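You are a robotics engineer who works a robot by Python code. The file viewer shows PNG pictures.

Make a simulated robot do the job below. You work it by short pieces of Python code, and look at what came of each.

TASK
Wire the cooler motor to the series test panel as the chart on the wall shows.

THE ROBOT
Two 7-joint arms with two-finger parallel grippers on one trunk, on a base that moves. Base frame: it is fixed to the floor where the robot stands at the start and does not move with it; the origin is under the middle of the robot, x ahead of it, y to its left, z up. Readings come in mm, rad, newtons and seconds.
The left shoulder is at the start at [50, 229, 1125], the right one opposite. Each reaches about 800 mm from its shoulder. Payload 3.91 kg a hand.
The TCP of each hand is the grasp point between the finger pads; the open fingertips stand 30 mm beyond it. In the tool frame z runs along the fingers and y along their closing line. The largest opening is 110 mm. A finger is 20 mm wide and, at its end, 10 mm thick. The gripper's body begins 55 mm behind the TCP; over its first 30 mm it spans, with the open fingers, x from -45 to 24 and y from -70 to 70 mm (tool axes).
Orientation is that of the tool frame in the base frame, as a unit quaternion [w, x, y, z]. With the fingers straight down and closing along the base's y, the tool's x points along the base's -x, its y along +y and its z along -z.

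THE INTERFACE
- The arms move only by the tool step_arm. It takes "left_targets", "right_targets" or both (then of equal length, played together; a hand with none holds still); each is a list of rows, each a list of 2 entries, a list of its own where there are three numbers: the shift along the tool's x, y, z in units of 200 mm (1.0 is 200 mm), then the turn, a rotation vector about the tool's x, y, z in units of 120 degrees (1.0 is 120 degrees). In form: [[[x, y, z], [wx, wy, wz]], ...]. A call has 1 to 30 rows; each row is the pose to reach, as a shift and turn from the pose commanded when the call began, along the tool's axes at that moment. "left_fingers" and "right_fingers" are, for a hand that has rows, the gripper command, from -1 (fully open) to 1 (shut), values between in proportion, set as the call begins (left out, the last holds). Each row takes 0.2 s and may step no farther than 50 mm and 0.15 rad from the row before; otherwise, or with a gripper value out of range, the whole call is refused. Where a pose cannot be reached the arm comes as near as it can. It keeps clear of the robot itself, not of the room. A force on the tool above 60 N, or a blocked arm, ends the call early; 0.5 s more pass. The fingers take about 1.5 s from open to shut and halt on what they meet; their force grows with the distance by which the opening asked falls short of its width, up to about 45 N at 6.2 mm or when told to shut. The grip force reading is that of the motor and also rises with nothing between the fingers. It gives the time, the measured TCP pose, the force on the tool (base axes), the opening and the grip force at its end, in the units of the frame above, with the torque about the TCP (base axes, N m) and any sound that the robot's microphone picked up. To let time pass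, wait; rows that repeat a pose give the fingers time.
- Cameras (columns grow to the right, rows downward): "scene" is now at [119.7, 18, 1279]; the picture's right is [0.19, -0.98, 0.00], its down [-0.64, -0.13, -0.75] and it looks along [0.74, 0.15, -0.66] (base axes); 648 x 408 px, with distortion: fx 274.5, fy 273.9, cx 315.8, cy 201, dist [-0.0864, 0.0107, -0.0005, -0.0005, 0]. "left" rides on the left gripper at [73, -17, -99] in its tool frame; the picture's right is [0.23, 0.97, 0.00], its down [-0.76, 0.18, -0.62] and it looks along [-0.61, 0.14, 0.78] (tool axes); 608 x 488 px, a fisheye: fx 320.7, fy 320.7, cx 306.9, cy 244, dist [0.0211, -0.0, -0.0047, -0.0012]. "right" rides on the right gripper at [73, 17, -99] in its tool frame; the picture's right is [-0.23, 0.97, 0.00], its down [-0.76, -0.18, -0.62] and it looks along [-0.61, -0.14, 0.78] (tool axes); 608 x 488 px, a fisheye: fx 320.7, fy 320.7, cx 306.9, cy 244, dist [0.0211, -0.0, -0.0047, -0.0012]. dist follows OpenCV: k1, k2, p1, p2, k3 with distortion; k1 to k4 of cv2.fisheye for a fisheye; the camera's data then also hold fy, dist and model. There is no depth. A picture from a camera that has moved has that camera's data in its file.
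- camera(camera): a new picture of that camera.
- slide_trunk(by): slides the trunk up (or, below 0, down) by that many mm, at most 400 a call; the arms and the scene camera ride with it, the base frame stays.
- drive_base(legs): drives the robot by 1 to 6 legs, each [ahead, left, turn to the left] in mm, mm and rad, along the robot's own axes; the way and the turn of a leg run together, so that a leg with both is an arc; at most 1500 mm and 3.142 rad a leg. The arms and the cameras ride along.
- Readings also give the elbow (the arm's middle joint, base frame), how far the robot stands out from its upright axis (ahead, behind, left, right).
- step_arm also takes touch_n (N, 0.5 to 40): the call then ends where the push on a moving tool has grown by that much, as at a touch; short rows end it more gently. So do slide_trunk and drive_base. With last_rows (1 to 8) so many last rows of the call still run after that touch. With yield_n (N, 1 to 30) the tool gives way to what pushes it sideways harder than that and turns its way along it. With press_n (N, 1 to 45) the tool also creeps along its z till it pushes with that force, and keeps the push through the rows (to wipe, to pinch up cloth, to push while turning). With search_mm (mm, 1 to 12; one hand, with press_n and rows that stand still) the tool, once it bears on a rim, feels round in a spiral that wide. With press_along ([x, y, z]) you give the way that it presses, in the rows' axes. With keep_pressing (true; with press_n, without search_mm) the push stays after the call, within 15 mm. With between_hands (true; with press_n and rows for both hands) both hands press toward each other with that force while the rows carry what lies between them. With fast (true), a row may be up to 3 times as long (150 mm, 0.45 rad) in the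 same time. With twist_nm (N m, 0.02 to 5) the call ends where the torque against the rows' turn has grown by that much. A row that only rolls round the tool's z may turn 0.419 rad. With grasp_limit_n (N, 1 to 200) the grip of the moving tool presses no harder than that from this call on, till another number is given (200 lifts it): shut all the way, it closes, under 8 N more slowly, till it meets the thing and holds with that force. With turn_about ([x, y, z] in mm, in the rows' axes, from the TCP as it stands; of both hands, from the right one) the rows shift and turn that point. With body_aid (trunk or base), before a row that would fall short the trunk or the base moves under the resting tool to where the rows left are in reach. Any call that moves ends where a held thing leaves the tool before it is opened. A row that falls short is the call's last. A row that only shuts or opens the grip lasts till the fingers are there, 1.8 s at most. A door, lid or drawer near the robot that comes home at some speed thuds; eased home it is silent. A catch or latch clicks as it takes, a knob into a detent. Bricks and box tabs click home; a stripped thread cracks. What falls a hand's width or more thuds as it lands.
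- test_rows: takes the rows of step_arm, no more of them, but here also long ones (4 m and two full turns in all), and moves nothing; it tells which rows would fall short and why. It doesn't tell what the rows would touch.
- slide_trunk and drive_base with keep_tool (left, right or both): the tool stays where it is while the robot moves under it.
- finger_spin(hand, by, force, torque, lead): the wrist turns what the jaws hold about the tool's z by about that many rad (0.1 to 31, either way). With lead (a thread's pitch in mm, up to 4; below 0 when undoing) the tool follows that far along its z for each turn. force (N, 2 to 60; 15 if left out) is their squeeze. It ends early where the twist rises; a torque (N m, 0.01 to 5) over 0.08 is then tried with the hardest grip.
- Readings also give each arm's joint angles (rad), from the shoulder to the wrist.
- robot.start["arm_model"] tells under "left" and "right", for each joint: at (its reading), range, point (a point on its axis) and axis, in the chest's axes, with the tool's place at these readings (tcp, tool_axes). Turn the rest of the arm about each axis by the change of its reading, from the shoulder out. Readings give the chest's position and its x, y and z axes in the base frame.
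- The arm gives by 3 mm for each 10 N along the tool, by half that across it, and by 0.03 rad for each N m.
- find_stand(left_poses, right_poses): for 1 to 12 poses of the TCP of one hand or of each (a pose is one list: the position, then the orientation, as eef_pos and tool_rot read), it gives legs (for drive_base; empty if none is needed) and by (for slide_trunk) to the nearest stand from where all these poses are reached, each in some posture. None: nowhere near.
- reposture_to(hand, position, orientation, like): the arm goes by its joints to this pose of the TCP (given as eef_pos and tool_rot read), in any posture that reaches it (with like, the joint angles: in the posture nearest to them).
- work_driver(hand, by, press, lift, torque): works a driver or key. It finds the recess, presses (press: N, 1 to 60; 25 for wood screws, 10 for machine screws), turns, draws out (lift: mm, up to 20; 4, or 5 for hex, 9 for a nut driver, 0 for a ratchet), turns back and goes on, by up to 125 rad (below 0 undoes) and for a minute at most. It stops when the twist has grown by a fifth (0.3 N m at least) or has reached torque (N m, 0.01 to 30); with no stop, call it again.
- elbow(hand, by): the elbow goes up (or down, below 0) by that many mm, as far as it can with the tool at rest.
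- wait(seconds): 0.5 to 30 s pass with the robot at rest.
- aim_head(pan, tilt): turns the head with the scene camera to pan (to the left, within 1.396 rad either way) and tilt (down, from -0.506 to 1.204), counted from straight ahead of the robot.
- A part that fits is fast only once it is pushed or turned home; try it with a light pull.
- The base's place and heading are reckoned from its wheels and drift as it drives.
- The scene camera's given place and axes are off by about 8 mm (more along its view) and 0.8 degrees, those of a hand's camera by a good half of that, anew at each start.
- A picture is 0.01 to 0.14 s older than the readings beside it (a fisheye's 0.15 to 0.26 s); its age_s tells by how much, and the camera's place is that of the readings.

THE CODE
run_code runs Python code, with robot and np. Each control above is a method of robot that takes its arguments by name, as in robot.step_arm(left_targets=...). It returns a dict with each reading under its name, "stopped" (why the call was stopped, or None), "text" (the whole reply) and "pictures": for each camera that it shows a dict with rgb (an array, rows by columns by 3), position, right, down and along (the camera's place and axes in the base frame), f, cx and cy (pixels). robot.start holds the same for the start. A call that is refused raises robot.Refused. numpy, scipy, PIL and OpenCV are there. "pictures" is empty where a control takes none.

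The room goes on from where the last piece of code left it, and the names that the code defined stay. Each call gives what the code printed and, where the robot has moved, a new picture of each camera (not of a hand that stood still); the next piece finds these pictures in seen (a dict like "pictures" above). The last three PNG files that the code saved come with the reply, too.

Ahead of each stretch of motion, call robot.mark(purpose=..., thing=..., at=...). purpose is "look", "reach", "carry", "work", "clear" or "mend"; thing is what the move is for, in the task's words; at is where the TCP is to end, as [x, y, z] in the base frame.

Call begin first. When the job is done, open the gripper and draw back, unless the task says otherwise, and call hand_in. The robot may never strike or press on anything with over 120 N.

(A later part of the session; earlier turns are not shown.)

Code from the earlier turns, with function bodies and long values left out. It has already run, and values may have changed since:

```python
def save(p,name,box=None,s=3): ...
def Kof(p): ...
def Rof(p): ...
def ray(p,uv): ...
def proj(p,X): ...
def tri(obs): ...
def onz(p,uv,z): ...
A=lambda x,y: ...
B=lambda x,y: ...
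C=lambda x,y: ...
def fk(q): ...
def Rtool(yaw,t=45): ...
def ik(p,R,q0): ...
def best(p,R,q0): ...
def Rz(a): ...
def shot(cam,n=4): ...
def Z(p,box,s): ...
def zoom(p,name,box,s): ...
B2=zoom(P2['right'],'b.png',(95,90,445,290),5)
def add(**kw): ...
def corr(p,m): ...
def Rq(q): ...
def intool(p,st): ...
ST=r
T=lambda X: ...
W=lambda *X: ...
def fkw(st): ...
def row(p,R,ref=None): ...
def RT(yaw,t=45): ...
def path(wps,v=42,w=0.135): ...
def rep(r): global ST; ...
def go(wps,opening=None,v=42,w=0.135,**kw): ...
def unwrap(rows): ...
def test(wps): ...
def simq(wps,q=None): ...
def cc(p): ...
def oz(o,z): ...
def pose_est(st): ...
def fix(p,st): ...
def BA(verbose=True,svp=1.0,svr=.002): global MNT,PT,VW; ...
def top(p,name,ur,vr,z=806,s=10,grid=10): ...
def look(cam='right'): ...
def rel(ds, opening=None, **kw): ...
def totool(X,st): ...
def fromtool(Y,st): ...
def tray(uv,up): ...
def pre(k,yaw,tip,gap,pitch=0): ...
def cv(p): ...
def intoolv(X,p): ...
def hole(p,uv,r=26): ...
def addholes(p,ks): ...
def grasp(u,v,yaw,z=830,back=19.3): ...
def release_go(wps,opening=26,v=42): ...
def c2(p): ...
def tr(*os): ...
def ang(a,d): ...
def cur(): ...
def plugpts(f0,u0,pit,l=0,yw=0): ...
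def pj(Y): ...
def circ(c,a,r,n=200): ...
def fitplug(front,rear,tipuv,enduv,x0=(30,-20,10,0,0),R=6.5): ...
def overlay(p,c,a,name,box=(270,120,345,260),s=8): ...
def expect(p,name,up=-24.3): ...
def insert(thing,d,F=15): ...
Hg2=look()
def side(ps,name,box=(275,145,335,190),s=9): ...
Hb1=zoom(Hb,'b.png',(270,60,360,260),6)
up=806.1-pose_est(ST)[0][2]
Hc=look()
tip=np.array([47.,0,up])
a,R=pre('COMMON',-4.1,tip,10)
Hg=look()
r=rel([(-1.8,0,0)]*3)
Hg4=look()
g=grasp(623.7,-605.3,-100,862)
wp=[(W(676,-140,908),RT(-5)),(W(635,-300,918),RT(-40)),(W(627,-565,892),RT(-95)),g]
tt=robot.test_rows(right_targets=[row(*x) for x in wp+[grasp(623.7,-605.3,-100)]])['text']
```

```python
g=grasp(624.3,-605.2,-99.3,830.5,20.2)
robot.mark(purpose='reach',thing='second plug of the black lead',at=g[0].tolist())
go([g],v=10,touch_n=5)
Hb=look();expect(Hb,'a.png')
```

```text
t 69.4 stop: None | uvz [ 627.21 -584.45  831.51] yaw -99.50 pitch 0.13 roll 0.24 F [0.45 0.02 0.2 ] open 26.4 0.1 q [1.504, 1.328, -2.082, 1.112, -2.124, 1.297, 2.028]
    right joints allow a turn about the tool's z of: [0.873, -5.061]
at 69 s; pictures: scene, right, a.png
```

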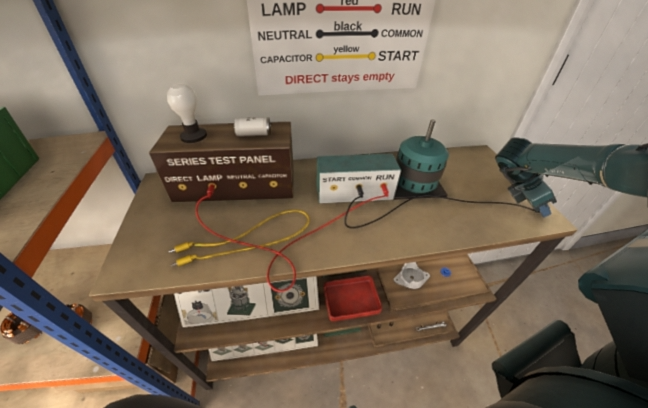

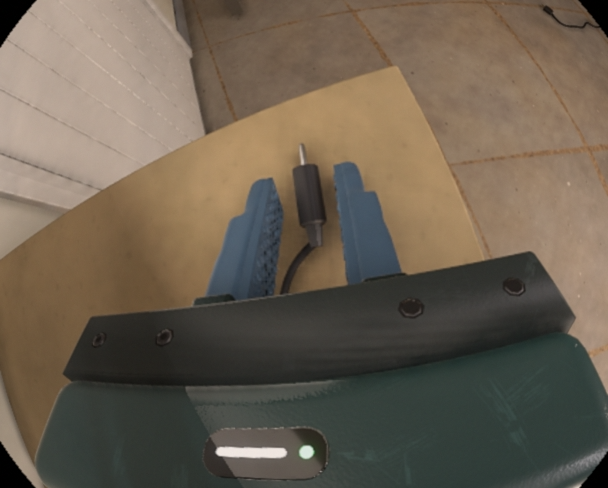

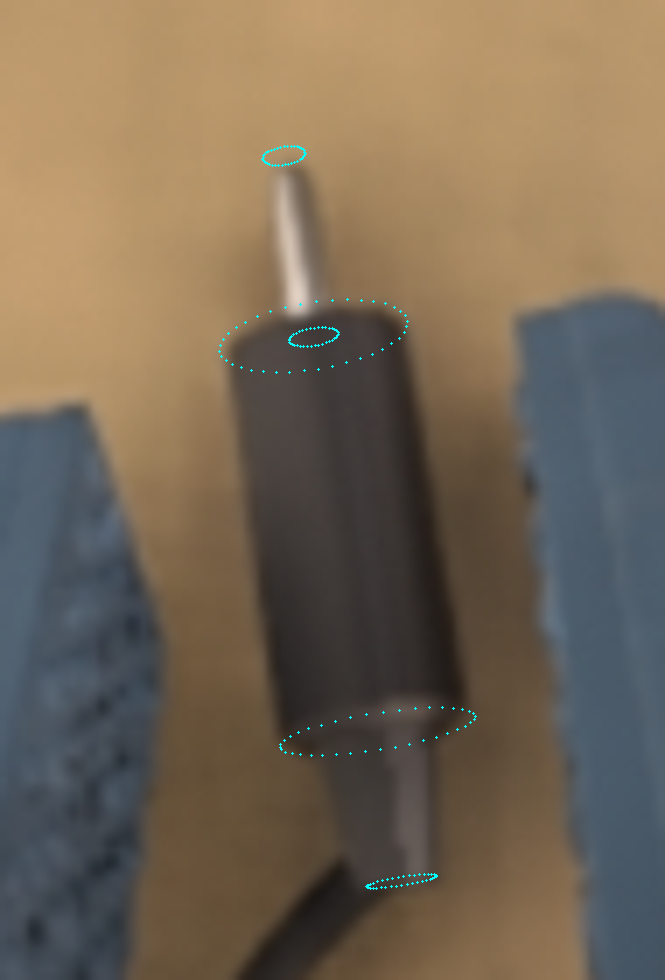

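```python
rel([(0,0,0)],opening=0)
GST=ST;up=806.0-pose_est(ST)[0][2];print(up)
Hc=look();expect(Hc,'a.png',up)
tip=np.array([46.8,0,up]);a,R=pre('NEUTRAL',-5.6,tip,12);print(T(a))
wp=[(W(622,-573,870),RT(-97)),(W(580,-400,900),RT(-70)),(W(580,-150,905),RT(-30)),(W(650,85,900),RT(-10)),(W(697,134,882),RT(-6)),(a,R)]
tt=robot.test_rows(right_targets=path(wp,34))['text'];print(tt,len(path(wp,34)))
if 'every row' in tt and 9<ST['right_opening']<14:
    robot.mark(purpose='carry',thing='black plug to NEUTRAL',at=a.tolist())
    go(wp,v=34)
    He=look();expect(He,'b.png',up)
    addholes(He,['DIRECT','NEUTRAL','CAP']);BA(False);print('socket',intoolv(PT['NEUTRAL'],He),intoolv(PT['CAP'],He))
```

```text
t 70.2 stop: None | uvz [ 627.25 -584.05  831.37] yaw -99.45 pitch 0.10 roll 0.26 F [-0.67 -0.03 -0.1 ] open 11.0 45.1 q [1.504, 1.328, -2.082, 1.114, -2.124, 1.297, 2.028]
    right joints allow a turn about the tool's z of: [0.873, -5.061]
-25.368172273275718
[719.05 134.67 875.1 ]
every row is in reach 26
t 75.9 stop: None | uvz [720.35 134.25 876.5 ] yaw -5.59 pitch 0.29 roll 0.08 F [-0.2  -1.66 -0.3 ] open 10.9 44.9 q [1.511, 0.227, -1.876, 1.443, -2.407, 1.344, 1.801]
    right joints allow a turn about the tool's z of: [1.571, -5.061]
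DIRECT [ 83.48 192.11] [ 83.98 192.16]
NEUTRAL [297.18 127.34] [298.03 128.15]
CAP [435.71 104.37] [437.01 105.08]
socket [ 56.43   0.19 -27.28] [ 56.2  -72.93 -27.34]
at 76 s; pictures: scene, right, a.png, b.png
```

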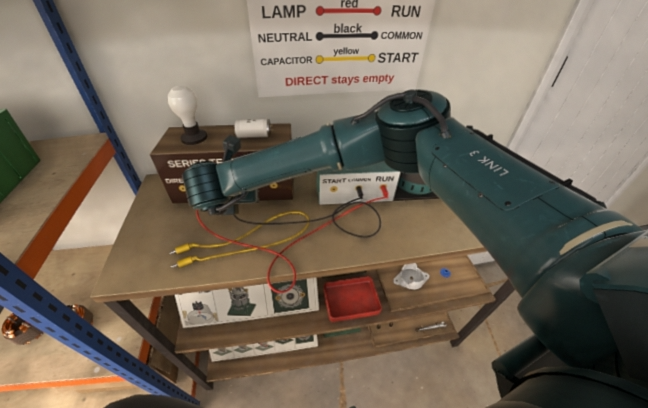

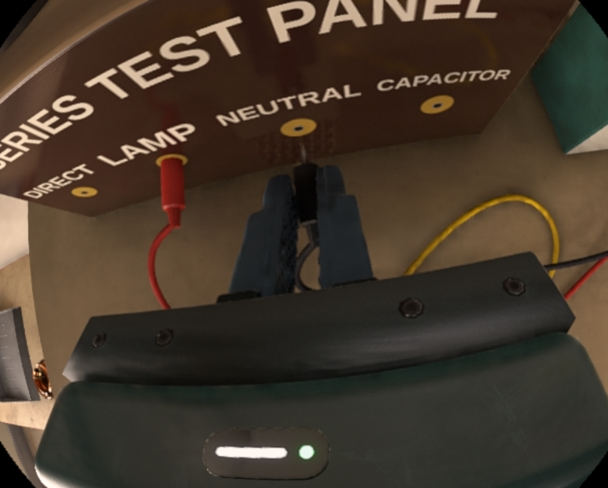

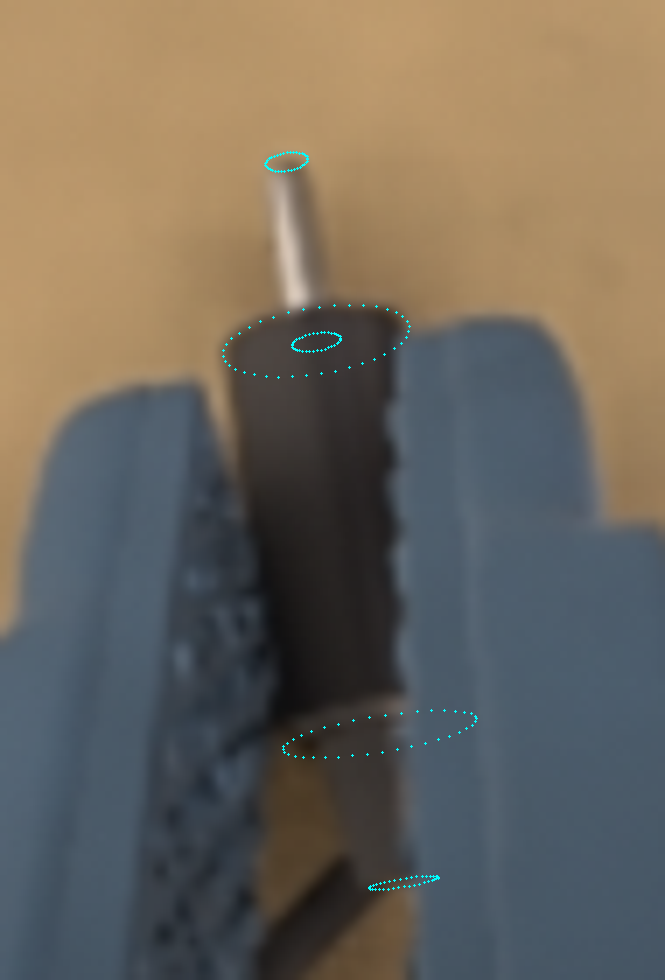

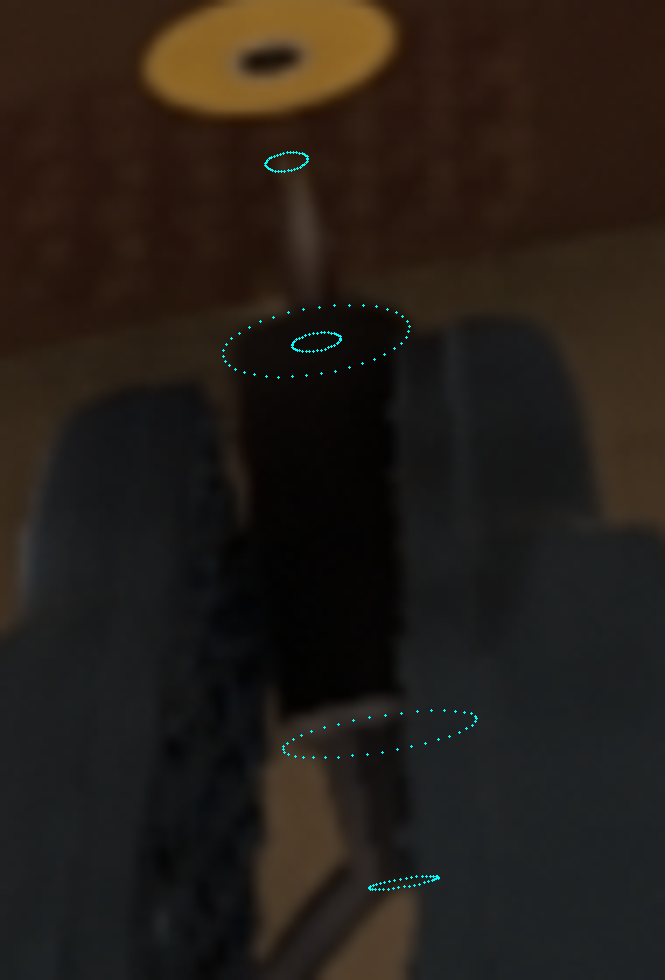

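```python
r=insert('black plug into NEUTRAL',(8,1.0,-1.8),F=20)
Hg5=look();q_=dict(Hg5);q_['rgb']=np.clip(Hg5['rgb']*2.,0,255).astype(np.uint8);side([Hg,q_],'a.png')
```

```text
t 77.0 stop: None | uvz [728.41 133.67 874.39] yaw -5.75 pitch 0.42 roll 0.06 F [ 0.4   0.15 -0.7 ] open 10.9 44.4 q [1.506, 0.222, -1.874, 1.408, -2.407, 1.326, 1.784]
    right joints allow a turn about the tool's z of: [1.571, -5.061]
t 81.5 stop: stopped in row 3 (right hand): it sank and bears again, or is held from two sides; the commanded pose is now the measured one | uvz [745.39 132.36 875.58] yaw -5.88 pitch -2.53 roll 1.06 F [-2.68 -1.31  2.5 ] open 10.9 45.5 q [1.503, 0.206, -1.847, 1.309, -2.334, 1.29, 1.679]
    right joints allow a turn about the tool's z of: [1.571, -4.887]
    the right tool went since the first touch: [6.9, 2.9, 1.1]
    heard: snap
    stopped in row 3 (right hand): it sank and bears again, or is held from two sides; the commanded pose is now the measured one
at 81 s; pictures: scene, right, b.png, a.png
```

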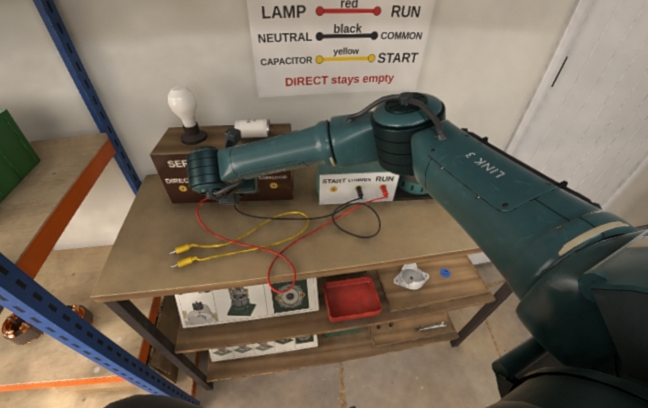

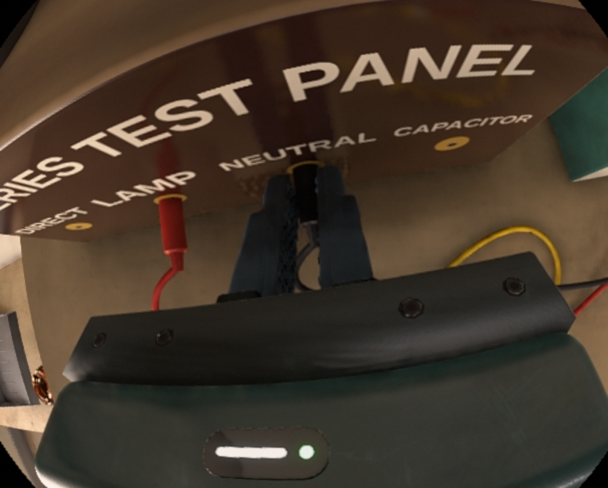

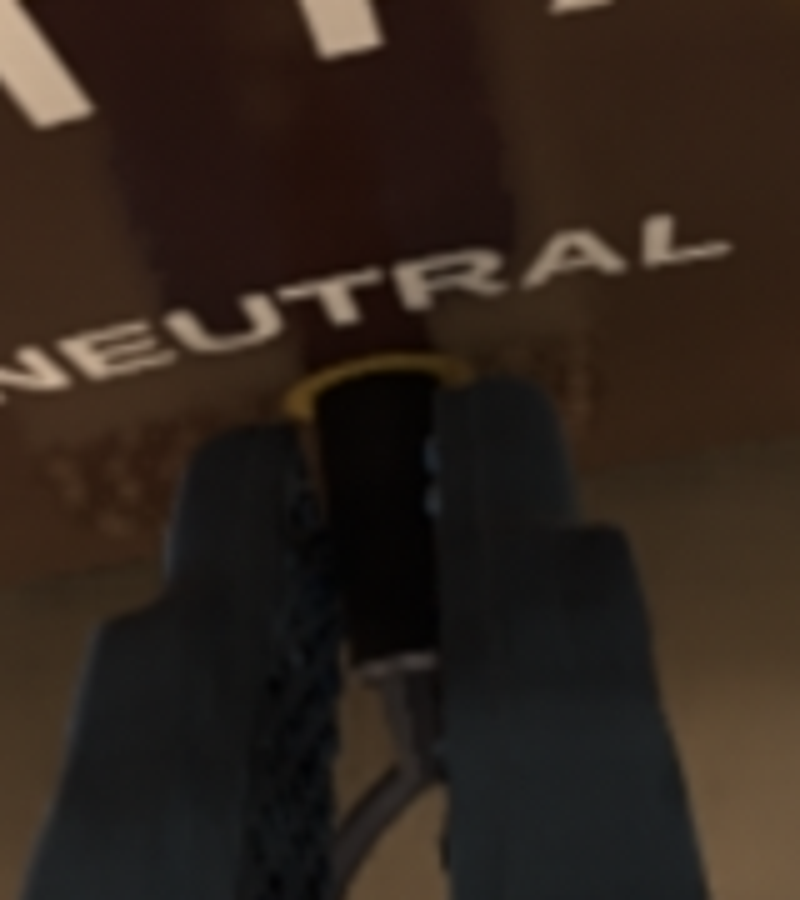

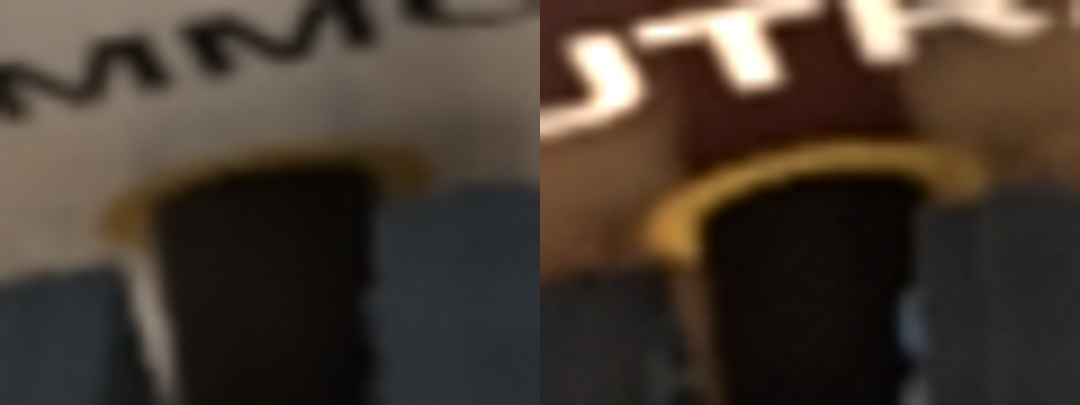

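```python
robot.mark(purpose='work',thing='light pull on the black plug in NEUTRAL',at=fromtool([-1,0,0],ST).tolist())
r=rel([(-1.8,0,0)]*3)
Hg4=look();side([Hg5,Hg4],'b.png')
ya=[oz(o,806) for o in (B2(1635,265),B2(1490,301),B2(1620,155),B2(1460,190))];yf=ang(ya[0],ya[1])[1];yn=ang(ya[2],ya[3])[1];print(yf,yn,T(PT['y_far']),T(PT['y_near']))
g=grasp(*T(PT['y_far'])[:2],yf,864)
wp=[(W(722,135,908),RT(-4)),(W(670,195,915),RT(55)),(g[0]+[0,0,22],RT(yf-4)),g]
tt=robot.test_rows(right_targets=[row(*x) for x in wp+[grasp(*T(PT['y_far'])[:2],yf)]])['text'];print(tt)
if T(r['right_force'])[0]>1.5 and 'every row' in tt:
    robot.mark(purpose='reach',thing='plug of the yellow lead',at=g[0].tolist())
    release_go(wp)
    H=look();top(H,'a.png',(590,690),(205,305),z=806.0)
    SC6=look('scene');zoom(SC6,'c.png',(150,140,310,280),7)
```

```text
t 82.1 stop: None | uvz [745.55 132.39 875.6 ] yaw -6.01 pitch -2.29 roll 1.08 F [ 3.34 -0.63  3.  ] open 10.9 44.8 q [1.503, 0.206, -1.848, 1.312, -2.342, 1.293, 1.686]
    right joints allow a turn about the tool's z of: [1.571, -4.887]
109.5192140997263 108.0369263533046 [641.11 261.23 806.42] [605.37 248.33 806.62]
every row is in reach
t 86.3 stop: None | uvz [645.3  243.79 862.77] yaw 109.56 pitch 0.48 roll -0.41 F [0.14 1.03 0.3 ] open 26.0 0.1 q [1.316, 0.209, -1.569, 1.0, -1.025, 0.958, -1.159]
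    right joints allow a turn about the tool's z of: [4.712, -1.92]
at 86 s; pictures: scene, right, b.png, a.png, c.png
```

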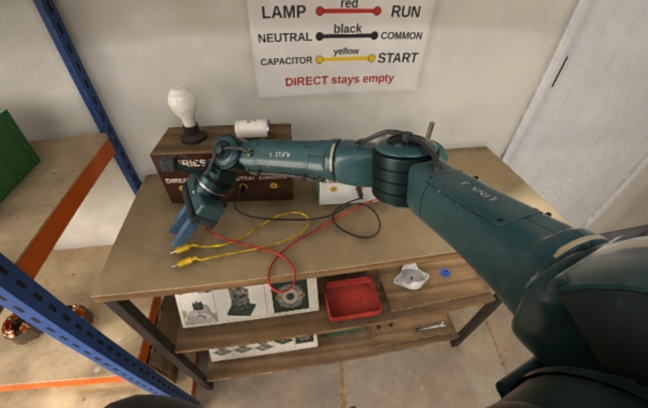

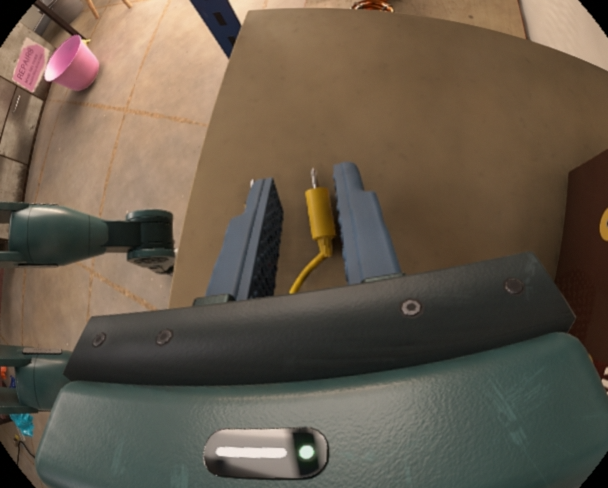

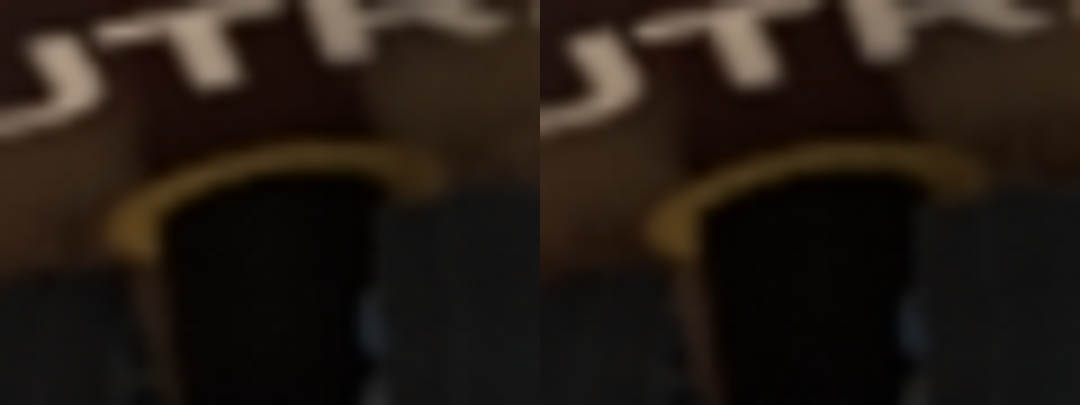

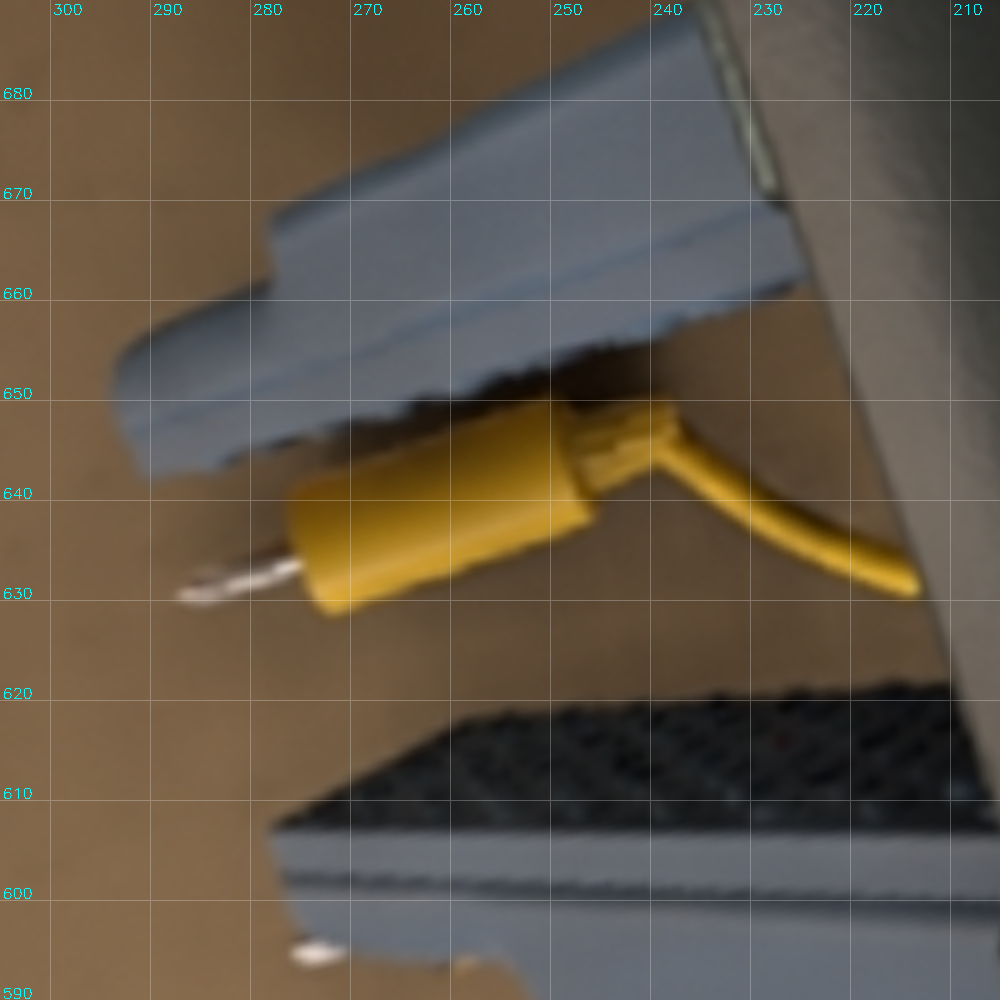

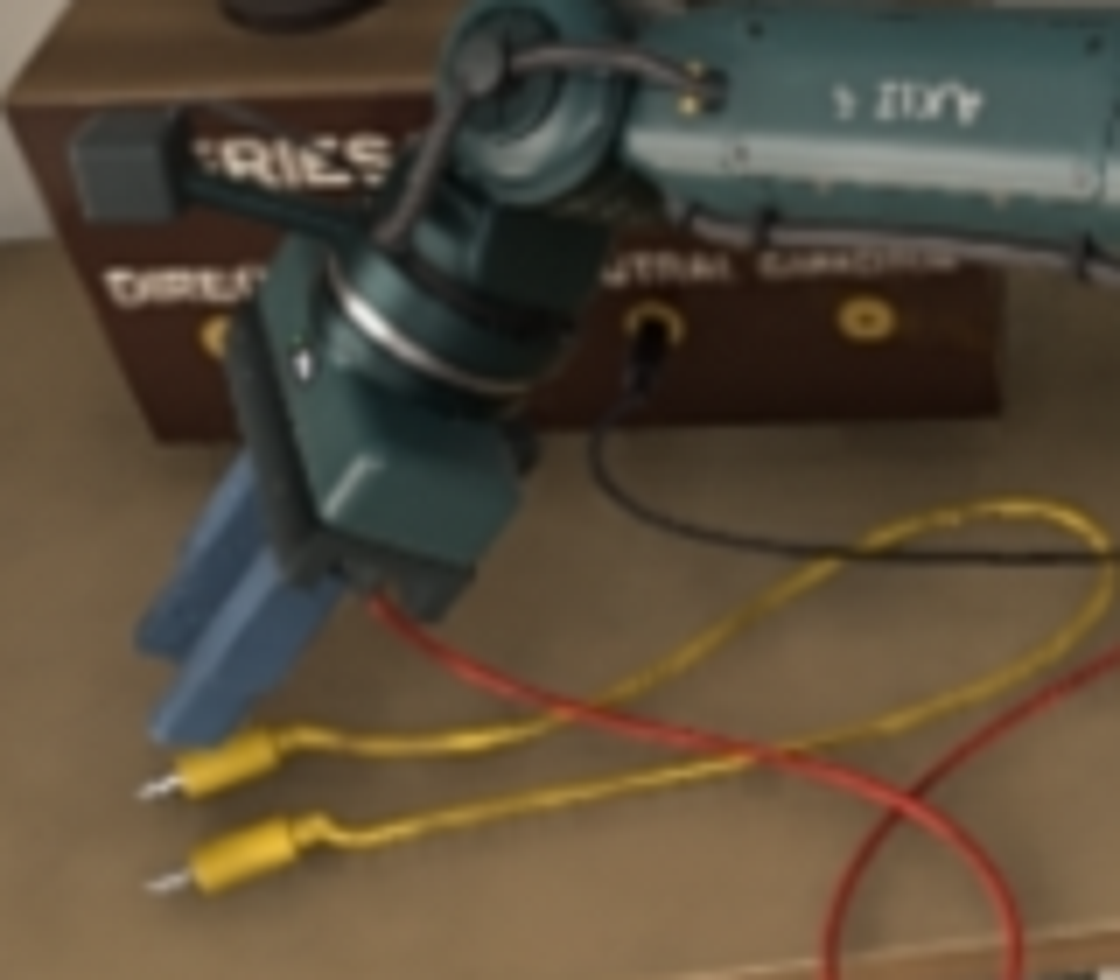

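```python
g=grasp(639.5,260.8,109.2,830.7,19.5)
robot.mark(purpose='reach',thing='plug of the yellow lead',at=g[0].tolist())
go([g],v=10,touch_n=4)
Hb=look();expect(Hb,'a.png');print(T(pose_est(ST)[0]))
```

```text
t 88.1 stop: None | uvz [647.43 241.24 830.56] yaw 109.45 pitch -0.00 roll -0.02 F [ 0.16  0.59 -0.3 ] open 26.0 0.1 q [1.262, 0.187, -1.571, 0.941, -1.037, 0.939, -1.22]
    right joints allow a turn about the tool's z of: [4.712, -1.745]
[647.43 241.24 830.56]
at 88 s; pictures: scene, right, a.png
```

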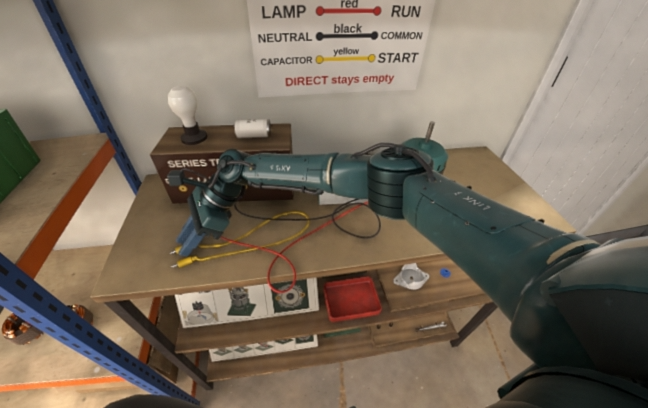

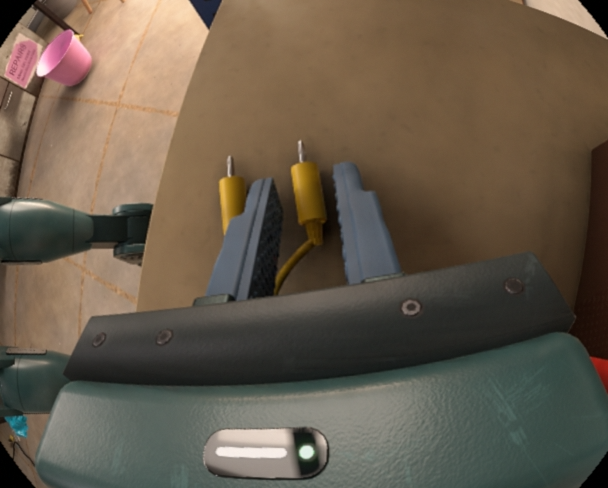

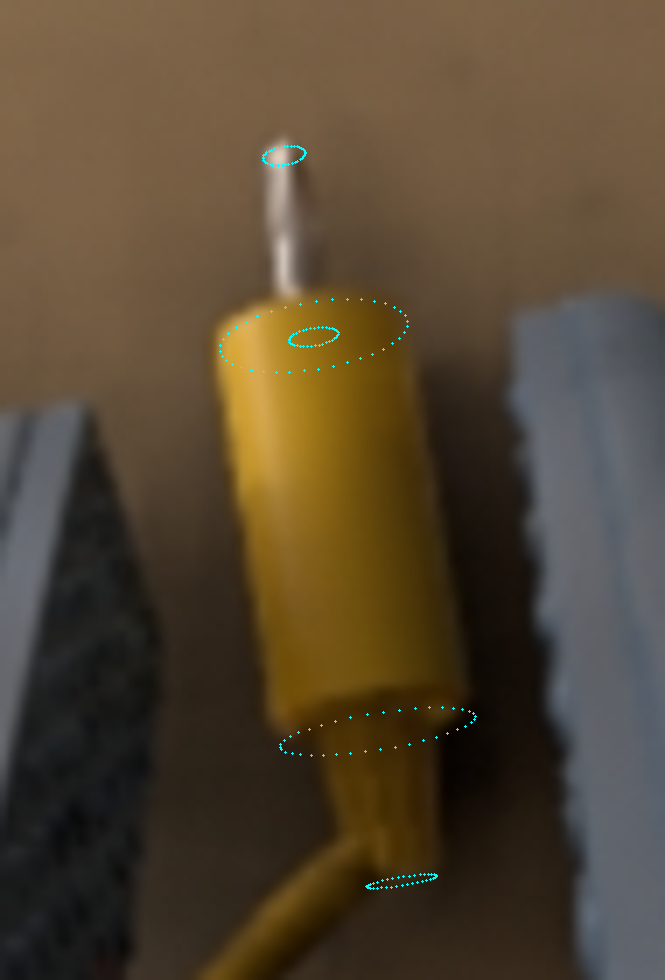

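```python
rel([(0,0,0)],opening=0)
GST=ST;up=806.4-pose_est(ST)[0][2];print(up)
Hc=look();expect(Hc,'a.png',up)
tip=np.array([48,0,up]);a,R=pre('CAP',-5.6,tip,12);print(T(a))
wp=[(W(652,232,876),RT(104)),(W(668,150,900),RT(50)),(W(692,70,884),RT(0)),(a,R)]
tt=robot.test_rows(right_targets=path(wp,30))['text'];print(tt,len(path(wp,30)))
if 'every row' in tt and 9<ST['right_opening']<14:
    robot.mark(purpose='carry',thing='yellow plug to CAPACITOR',at=a.tolist())
    go(wp,v=30)
    He=look();expect(He,'b.png',up)
    addholes(He,['CAP']);BA(False);print('socket',intoolv(PT['CAP'],He),intoolv(PT['NEUTRAL'],He))
```

```text
t 88.9 stop: None | uvz [647.33 241.24 830.51] yaw 109.21 pitch -0.19 roll 0.28 F [0.89 0.04 1.8 ] open 11.4 44.6 q [1.264, 0.192, -1.576, 0.953, -1.044, 0.927, -1.21]
    right joints allow a turn about the tool's z of: [4.712, -1.745]
-24.11052083667903
[710.43  61.99 874.02]
every row is in reach 16
t 92.6 stop: None | uvz [711.25  62.89 876.3 ] yaw -5.53 pitch -0.05 roll 0.37 F [-0.16  0.62 -0.5 ] open 11.4 45.2 q [1.494, 0.463, -1.85, 1.681, -2.482, 1.37, 1.792]
    right joints allow a turn about the tool's z of: [1.571, -5.236]
CAP [298.74 122.27] [299.44 120.87]
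socket [ 59.71  -1.2  -26.1 ] [ 60.08  71.92 -25.65]
at 93 s; pictures: scene, right, a.png, b.png
```

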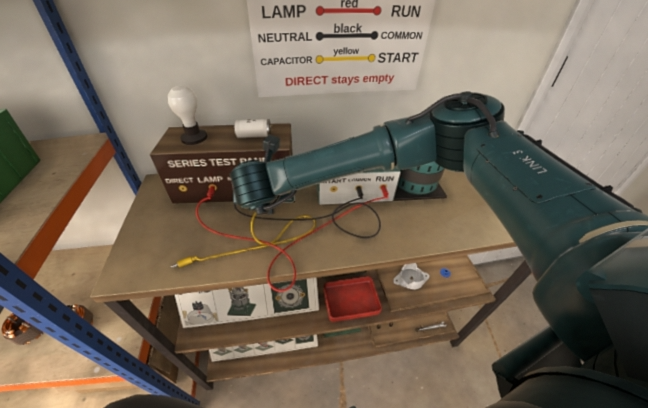

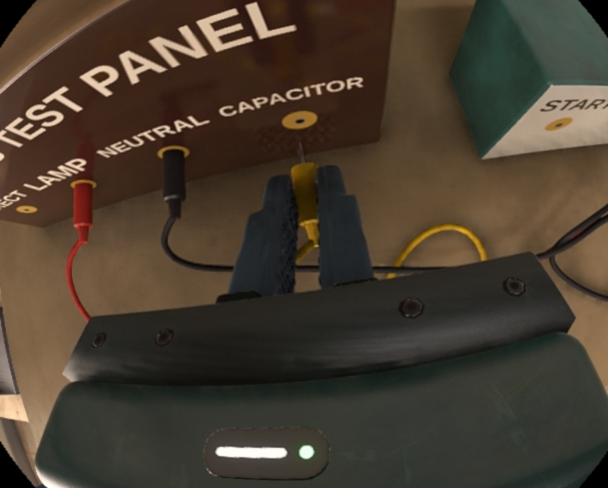

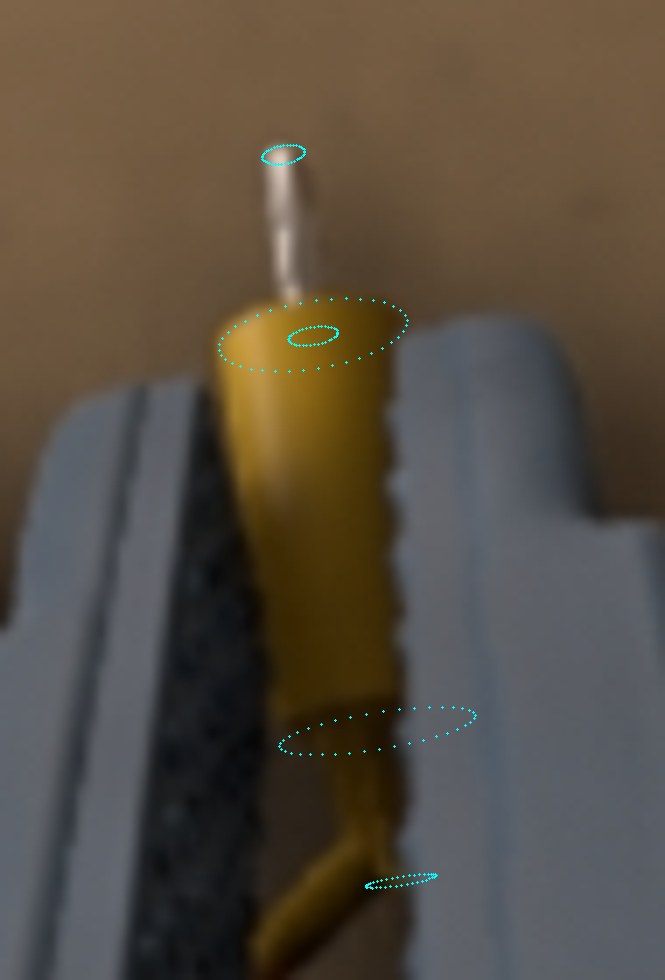

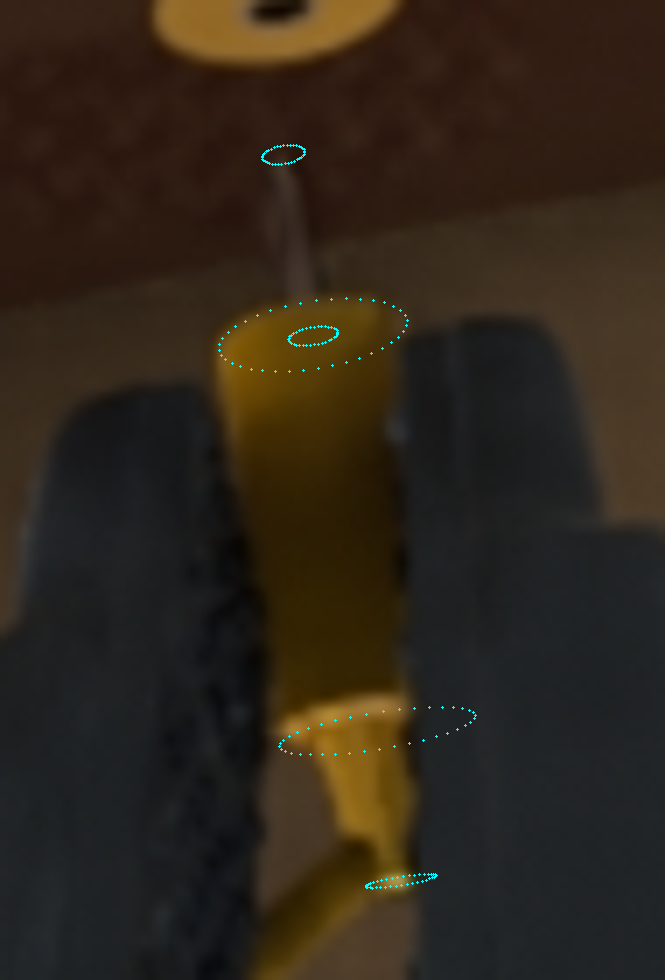

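```python
addholes(He,['START']);BA(False);s_=intoolv(PT['CAP'],He);print(s_)
d=s_-[47.3+1.5,0,up];print(d)
assert abs(d[1])<3 and abs(d[2])<4
r=insert('yellow plug into CAPACITOR',tuple(d),F=20)
Hg6=look();side([Hg5,Hg6],'a.png')
```

```text
START [557.3  125.46] [558.42 124.7 ]
[ 59.54  -1.24 -25.82]
[10.74 -1.24 -1.71]
t 93.5 stop: None | uvz [722.22  60.85 874.31] yaw -5.52 pitch -0.10 roll 0.48 F [0.74 0.43 0.4 ] open 11.4 45.0 q [1.491, 0.463, -1.848, 1.644, -2.478, 1.342, 1.766]
    right joints allow a turn about the tool's z of: [1.571, -5.061]
t 98.0 stop: stopped in row 3 (right hand): it sank and bears again, or is held from two sides; the commanded pose is now the measured one | uvz [739.4   59.83 875.69] yaw -6.22 pitch -5.05 roll 1.46 F [-2.42 -0.01  0.1 ] open 11.4 45.2 q [1.496, 0.445, -1.808, 1.532, -2.354, 1.307, 1.642]
    right joints allow a turn about the tool's z of: [1.745, -4.887]
    the right tool went since the first touch: [7.7, 3.6, 1.1]
    heard: snap
    stopped in row 3 (right hand): it sank and bears again, or is held from two sides; the commanded pose is now the measured one
at 98 s; pictures: scene, right, b.png, a.png
```

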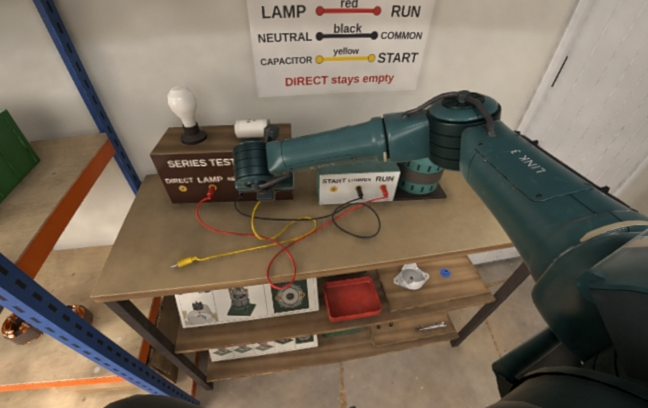

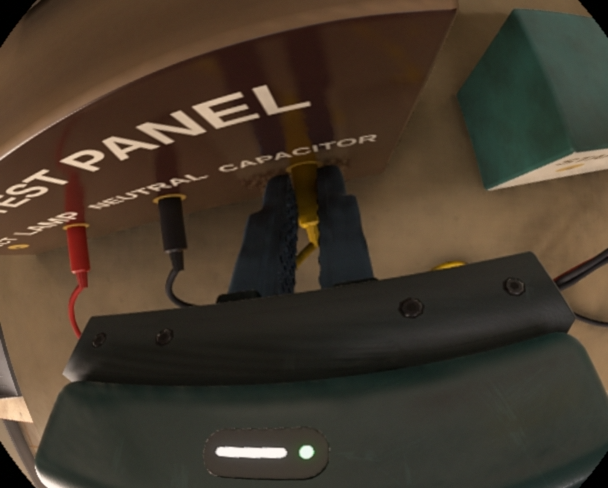

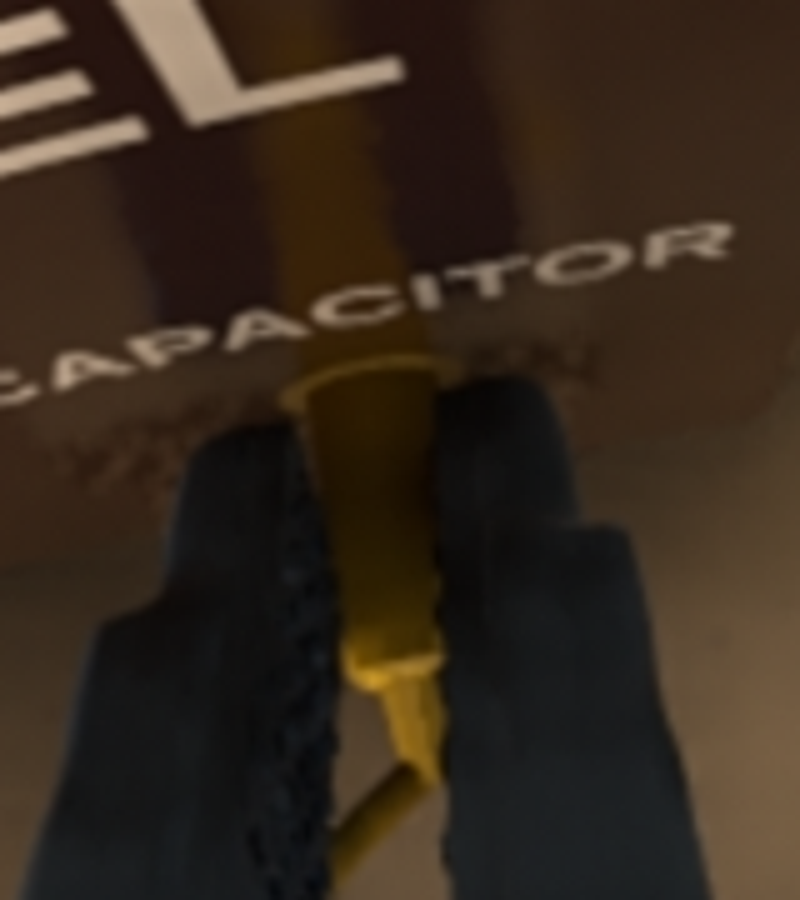

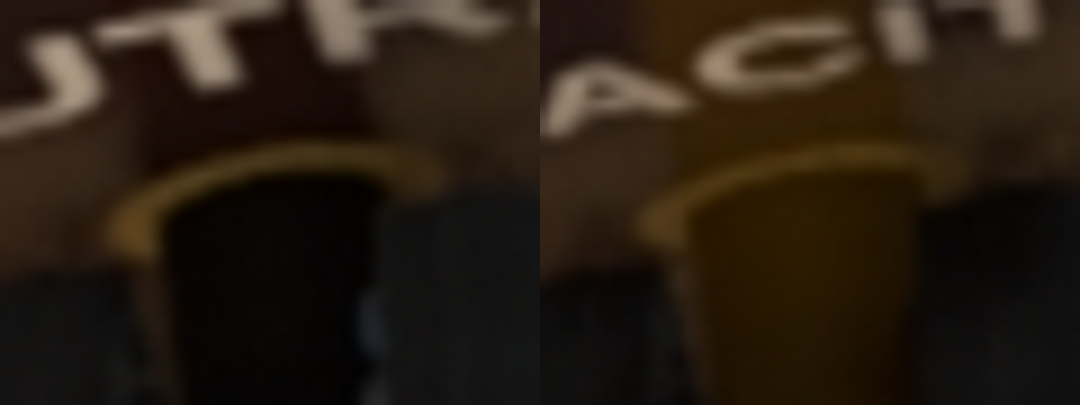

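```python
robot.mark(purpose='work',thing='light pull on the yellow plug in CAPACITOR',at=fromtool([-1,0,0],ST).tolist())
r=rel([(-1.8,0,0)]*3)
Hg4=look();side([Hg6,Hg4],'b.png')
g=grasp(604.5,248.5,108,864)
wp=[(W(716,63,908),RT(-4)),(W(645,165,918),RT(55)),(g[0]+[0,0,22],RT(104)),g]
tt=robot.test_rows(right_targets=[row(*x) for x in wp+[grasp(604.5,248.5,108)]])['text'];print(tt)
if T(r['right_force'])[0]>1.5 and 'every row' in tt:
    robot.mark(purpose='reach',thing='second plug of the yellow lead',at=g[0].tolist())
    release_go(wp)
    H=look();top(H,'a.png',(555,655),(195,295),z=806.3)
    SC6=look('scene');zoom(SC6,'c.png',(160,160,410,300),6)
```

```text
t 98.7 stop: None | uvz [739.24  59.97 875.64] yaw -6.21 pitch -4.98 roll 1.57 F [-0.02  0.45  0.9 ] open 11.4 45.4 q [1.496, 0.445, -1.808, 1.534, -2.356, 1.309, 1.642]
    right joints allow a turn about the tool's z of: [1.745, -4.887]
every row is in reach
at 99 s; pictures: scene, b.png
```

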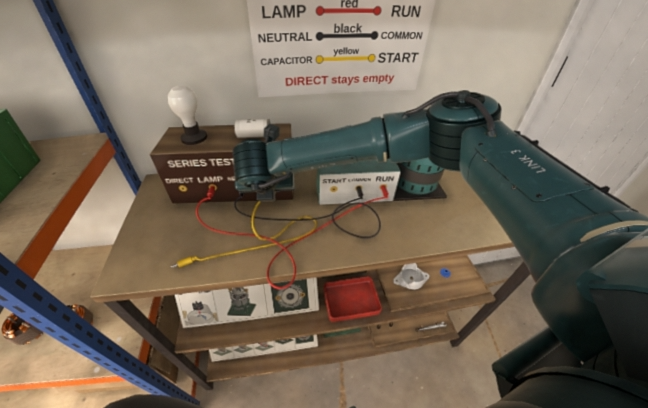

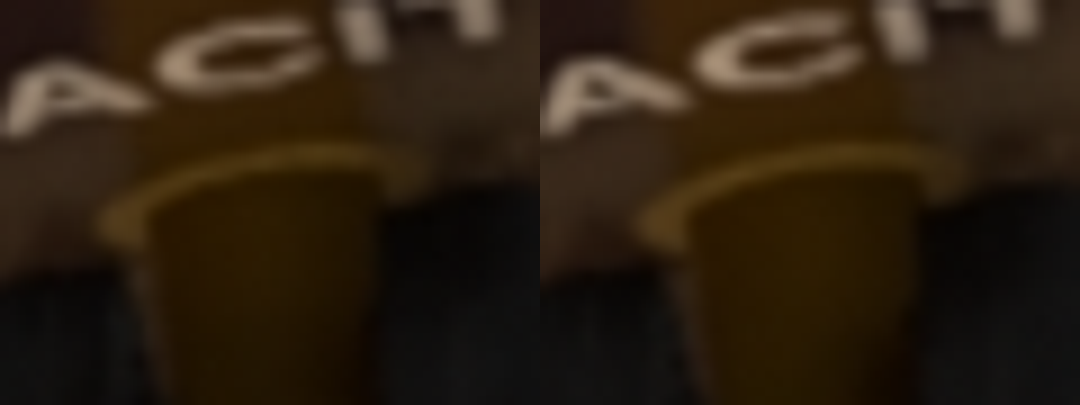

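```python
r=rel([(-1.5,0,0)]*3)
Hg4=look();side([Hg6,Hg4],'b.png')
if T(r['right_force'])[0]>1.5:
    robot.mark(purpose='reach',thing='second plug of the yellow lead',at=g[0].tolist())
    release_go(wp)
    H=look();top(H,'a.png',(555,655),(195,295),z=806.3)
    SC6=look('scene');zoom(SC6,'c.png',(160,160,410,300),6)
```

```text
t 99.4 stop: None | uvz [739.23  60.18 875.75] yaw -6.21 pitch -4.89 roll 1.50 F [ 1.84 -0.06  0.  ] open 11.4 44.9 q [1.496, 0.445, -1.808, 1.536, -2.36, 1.309, 1.646]
    right joints allow a turn about the tool's z of: [1.745, -4.887]
t 103.5 stop: None | uvz [607.25 229.07 865.42] yaw 108.06 pitch 0.09 roll -0.00 F [-0.42  0.52  0.5 ] open 26.2 0.0 q [1.36, 0.335, -1.667, 1.295, -1.073, 0.801, -0.984]
    right joints allow a turn about the tool's z of: [4.712, -2.094]
at 104 s; pictures: scene, right, b.png, a.png, c.png
```

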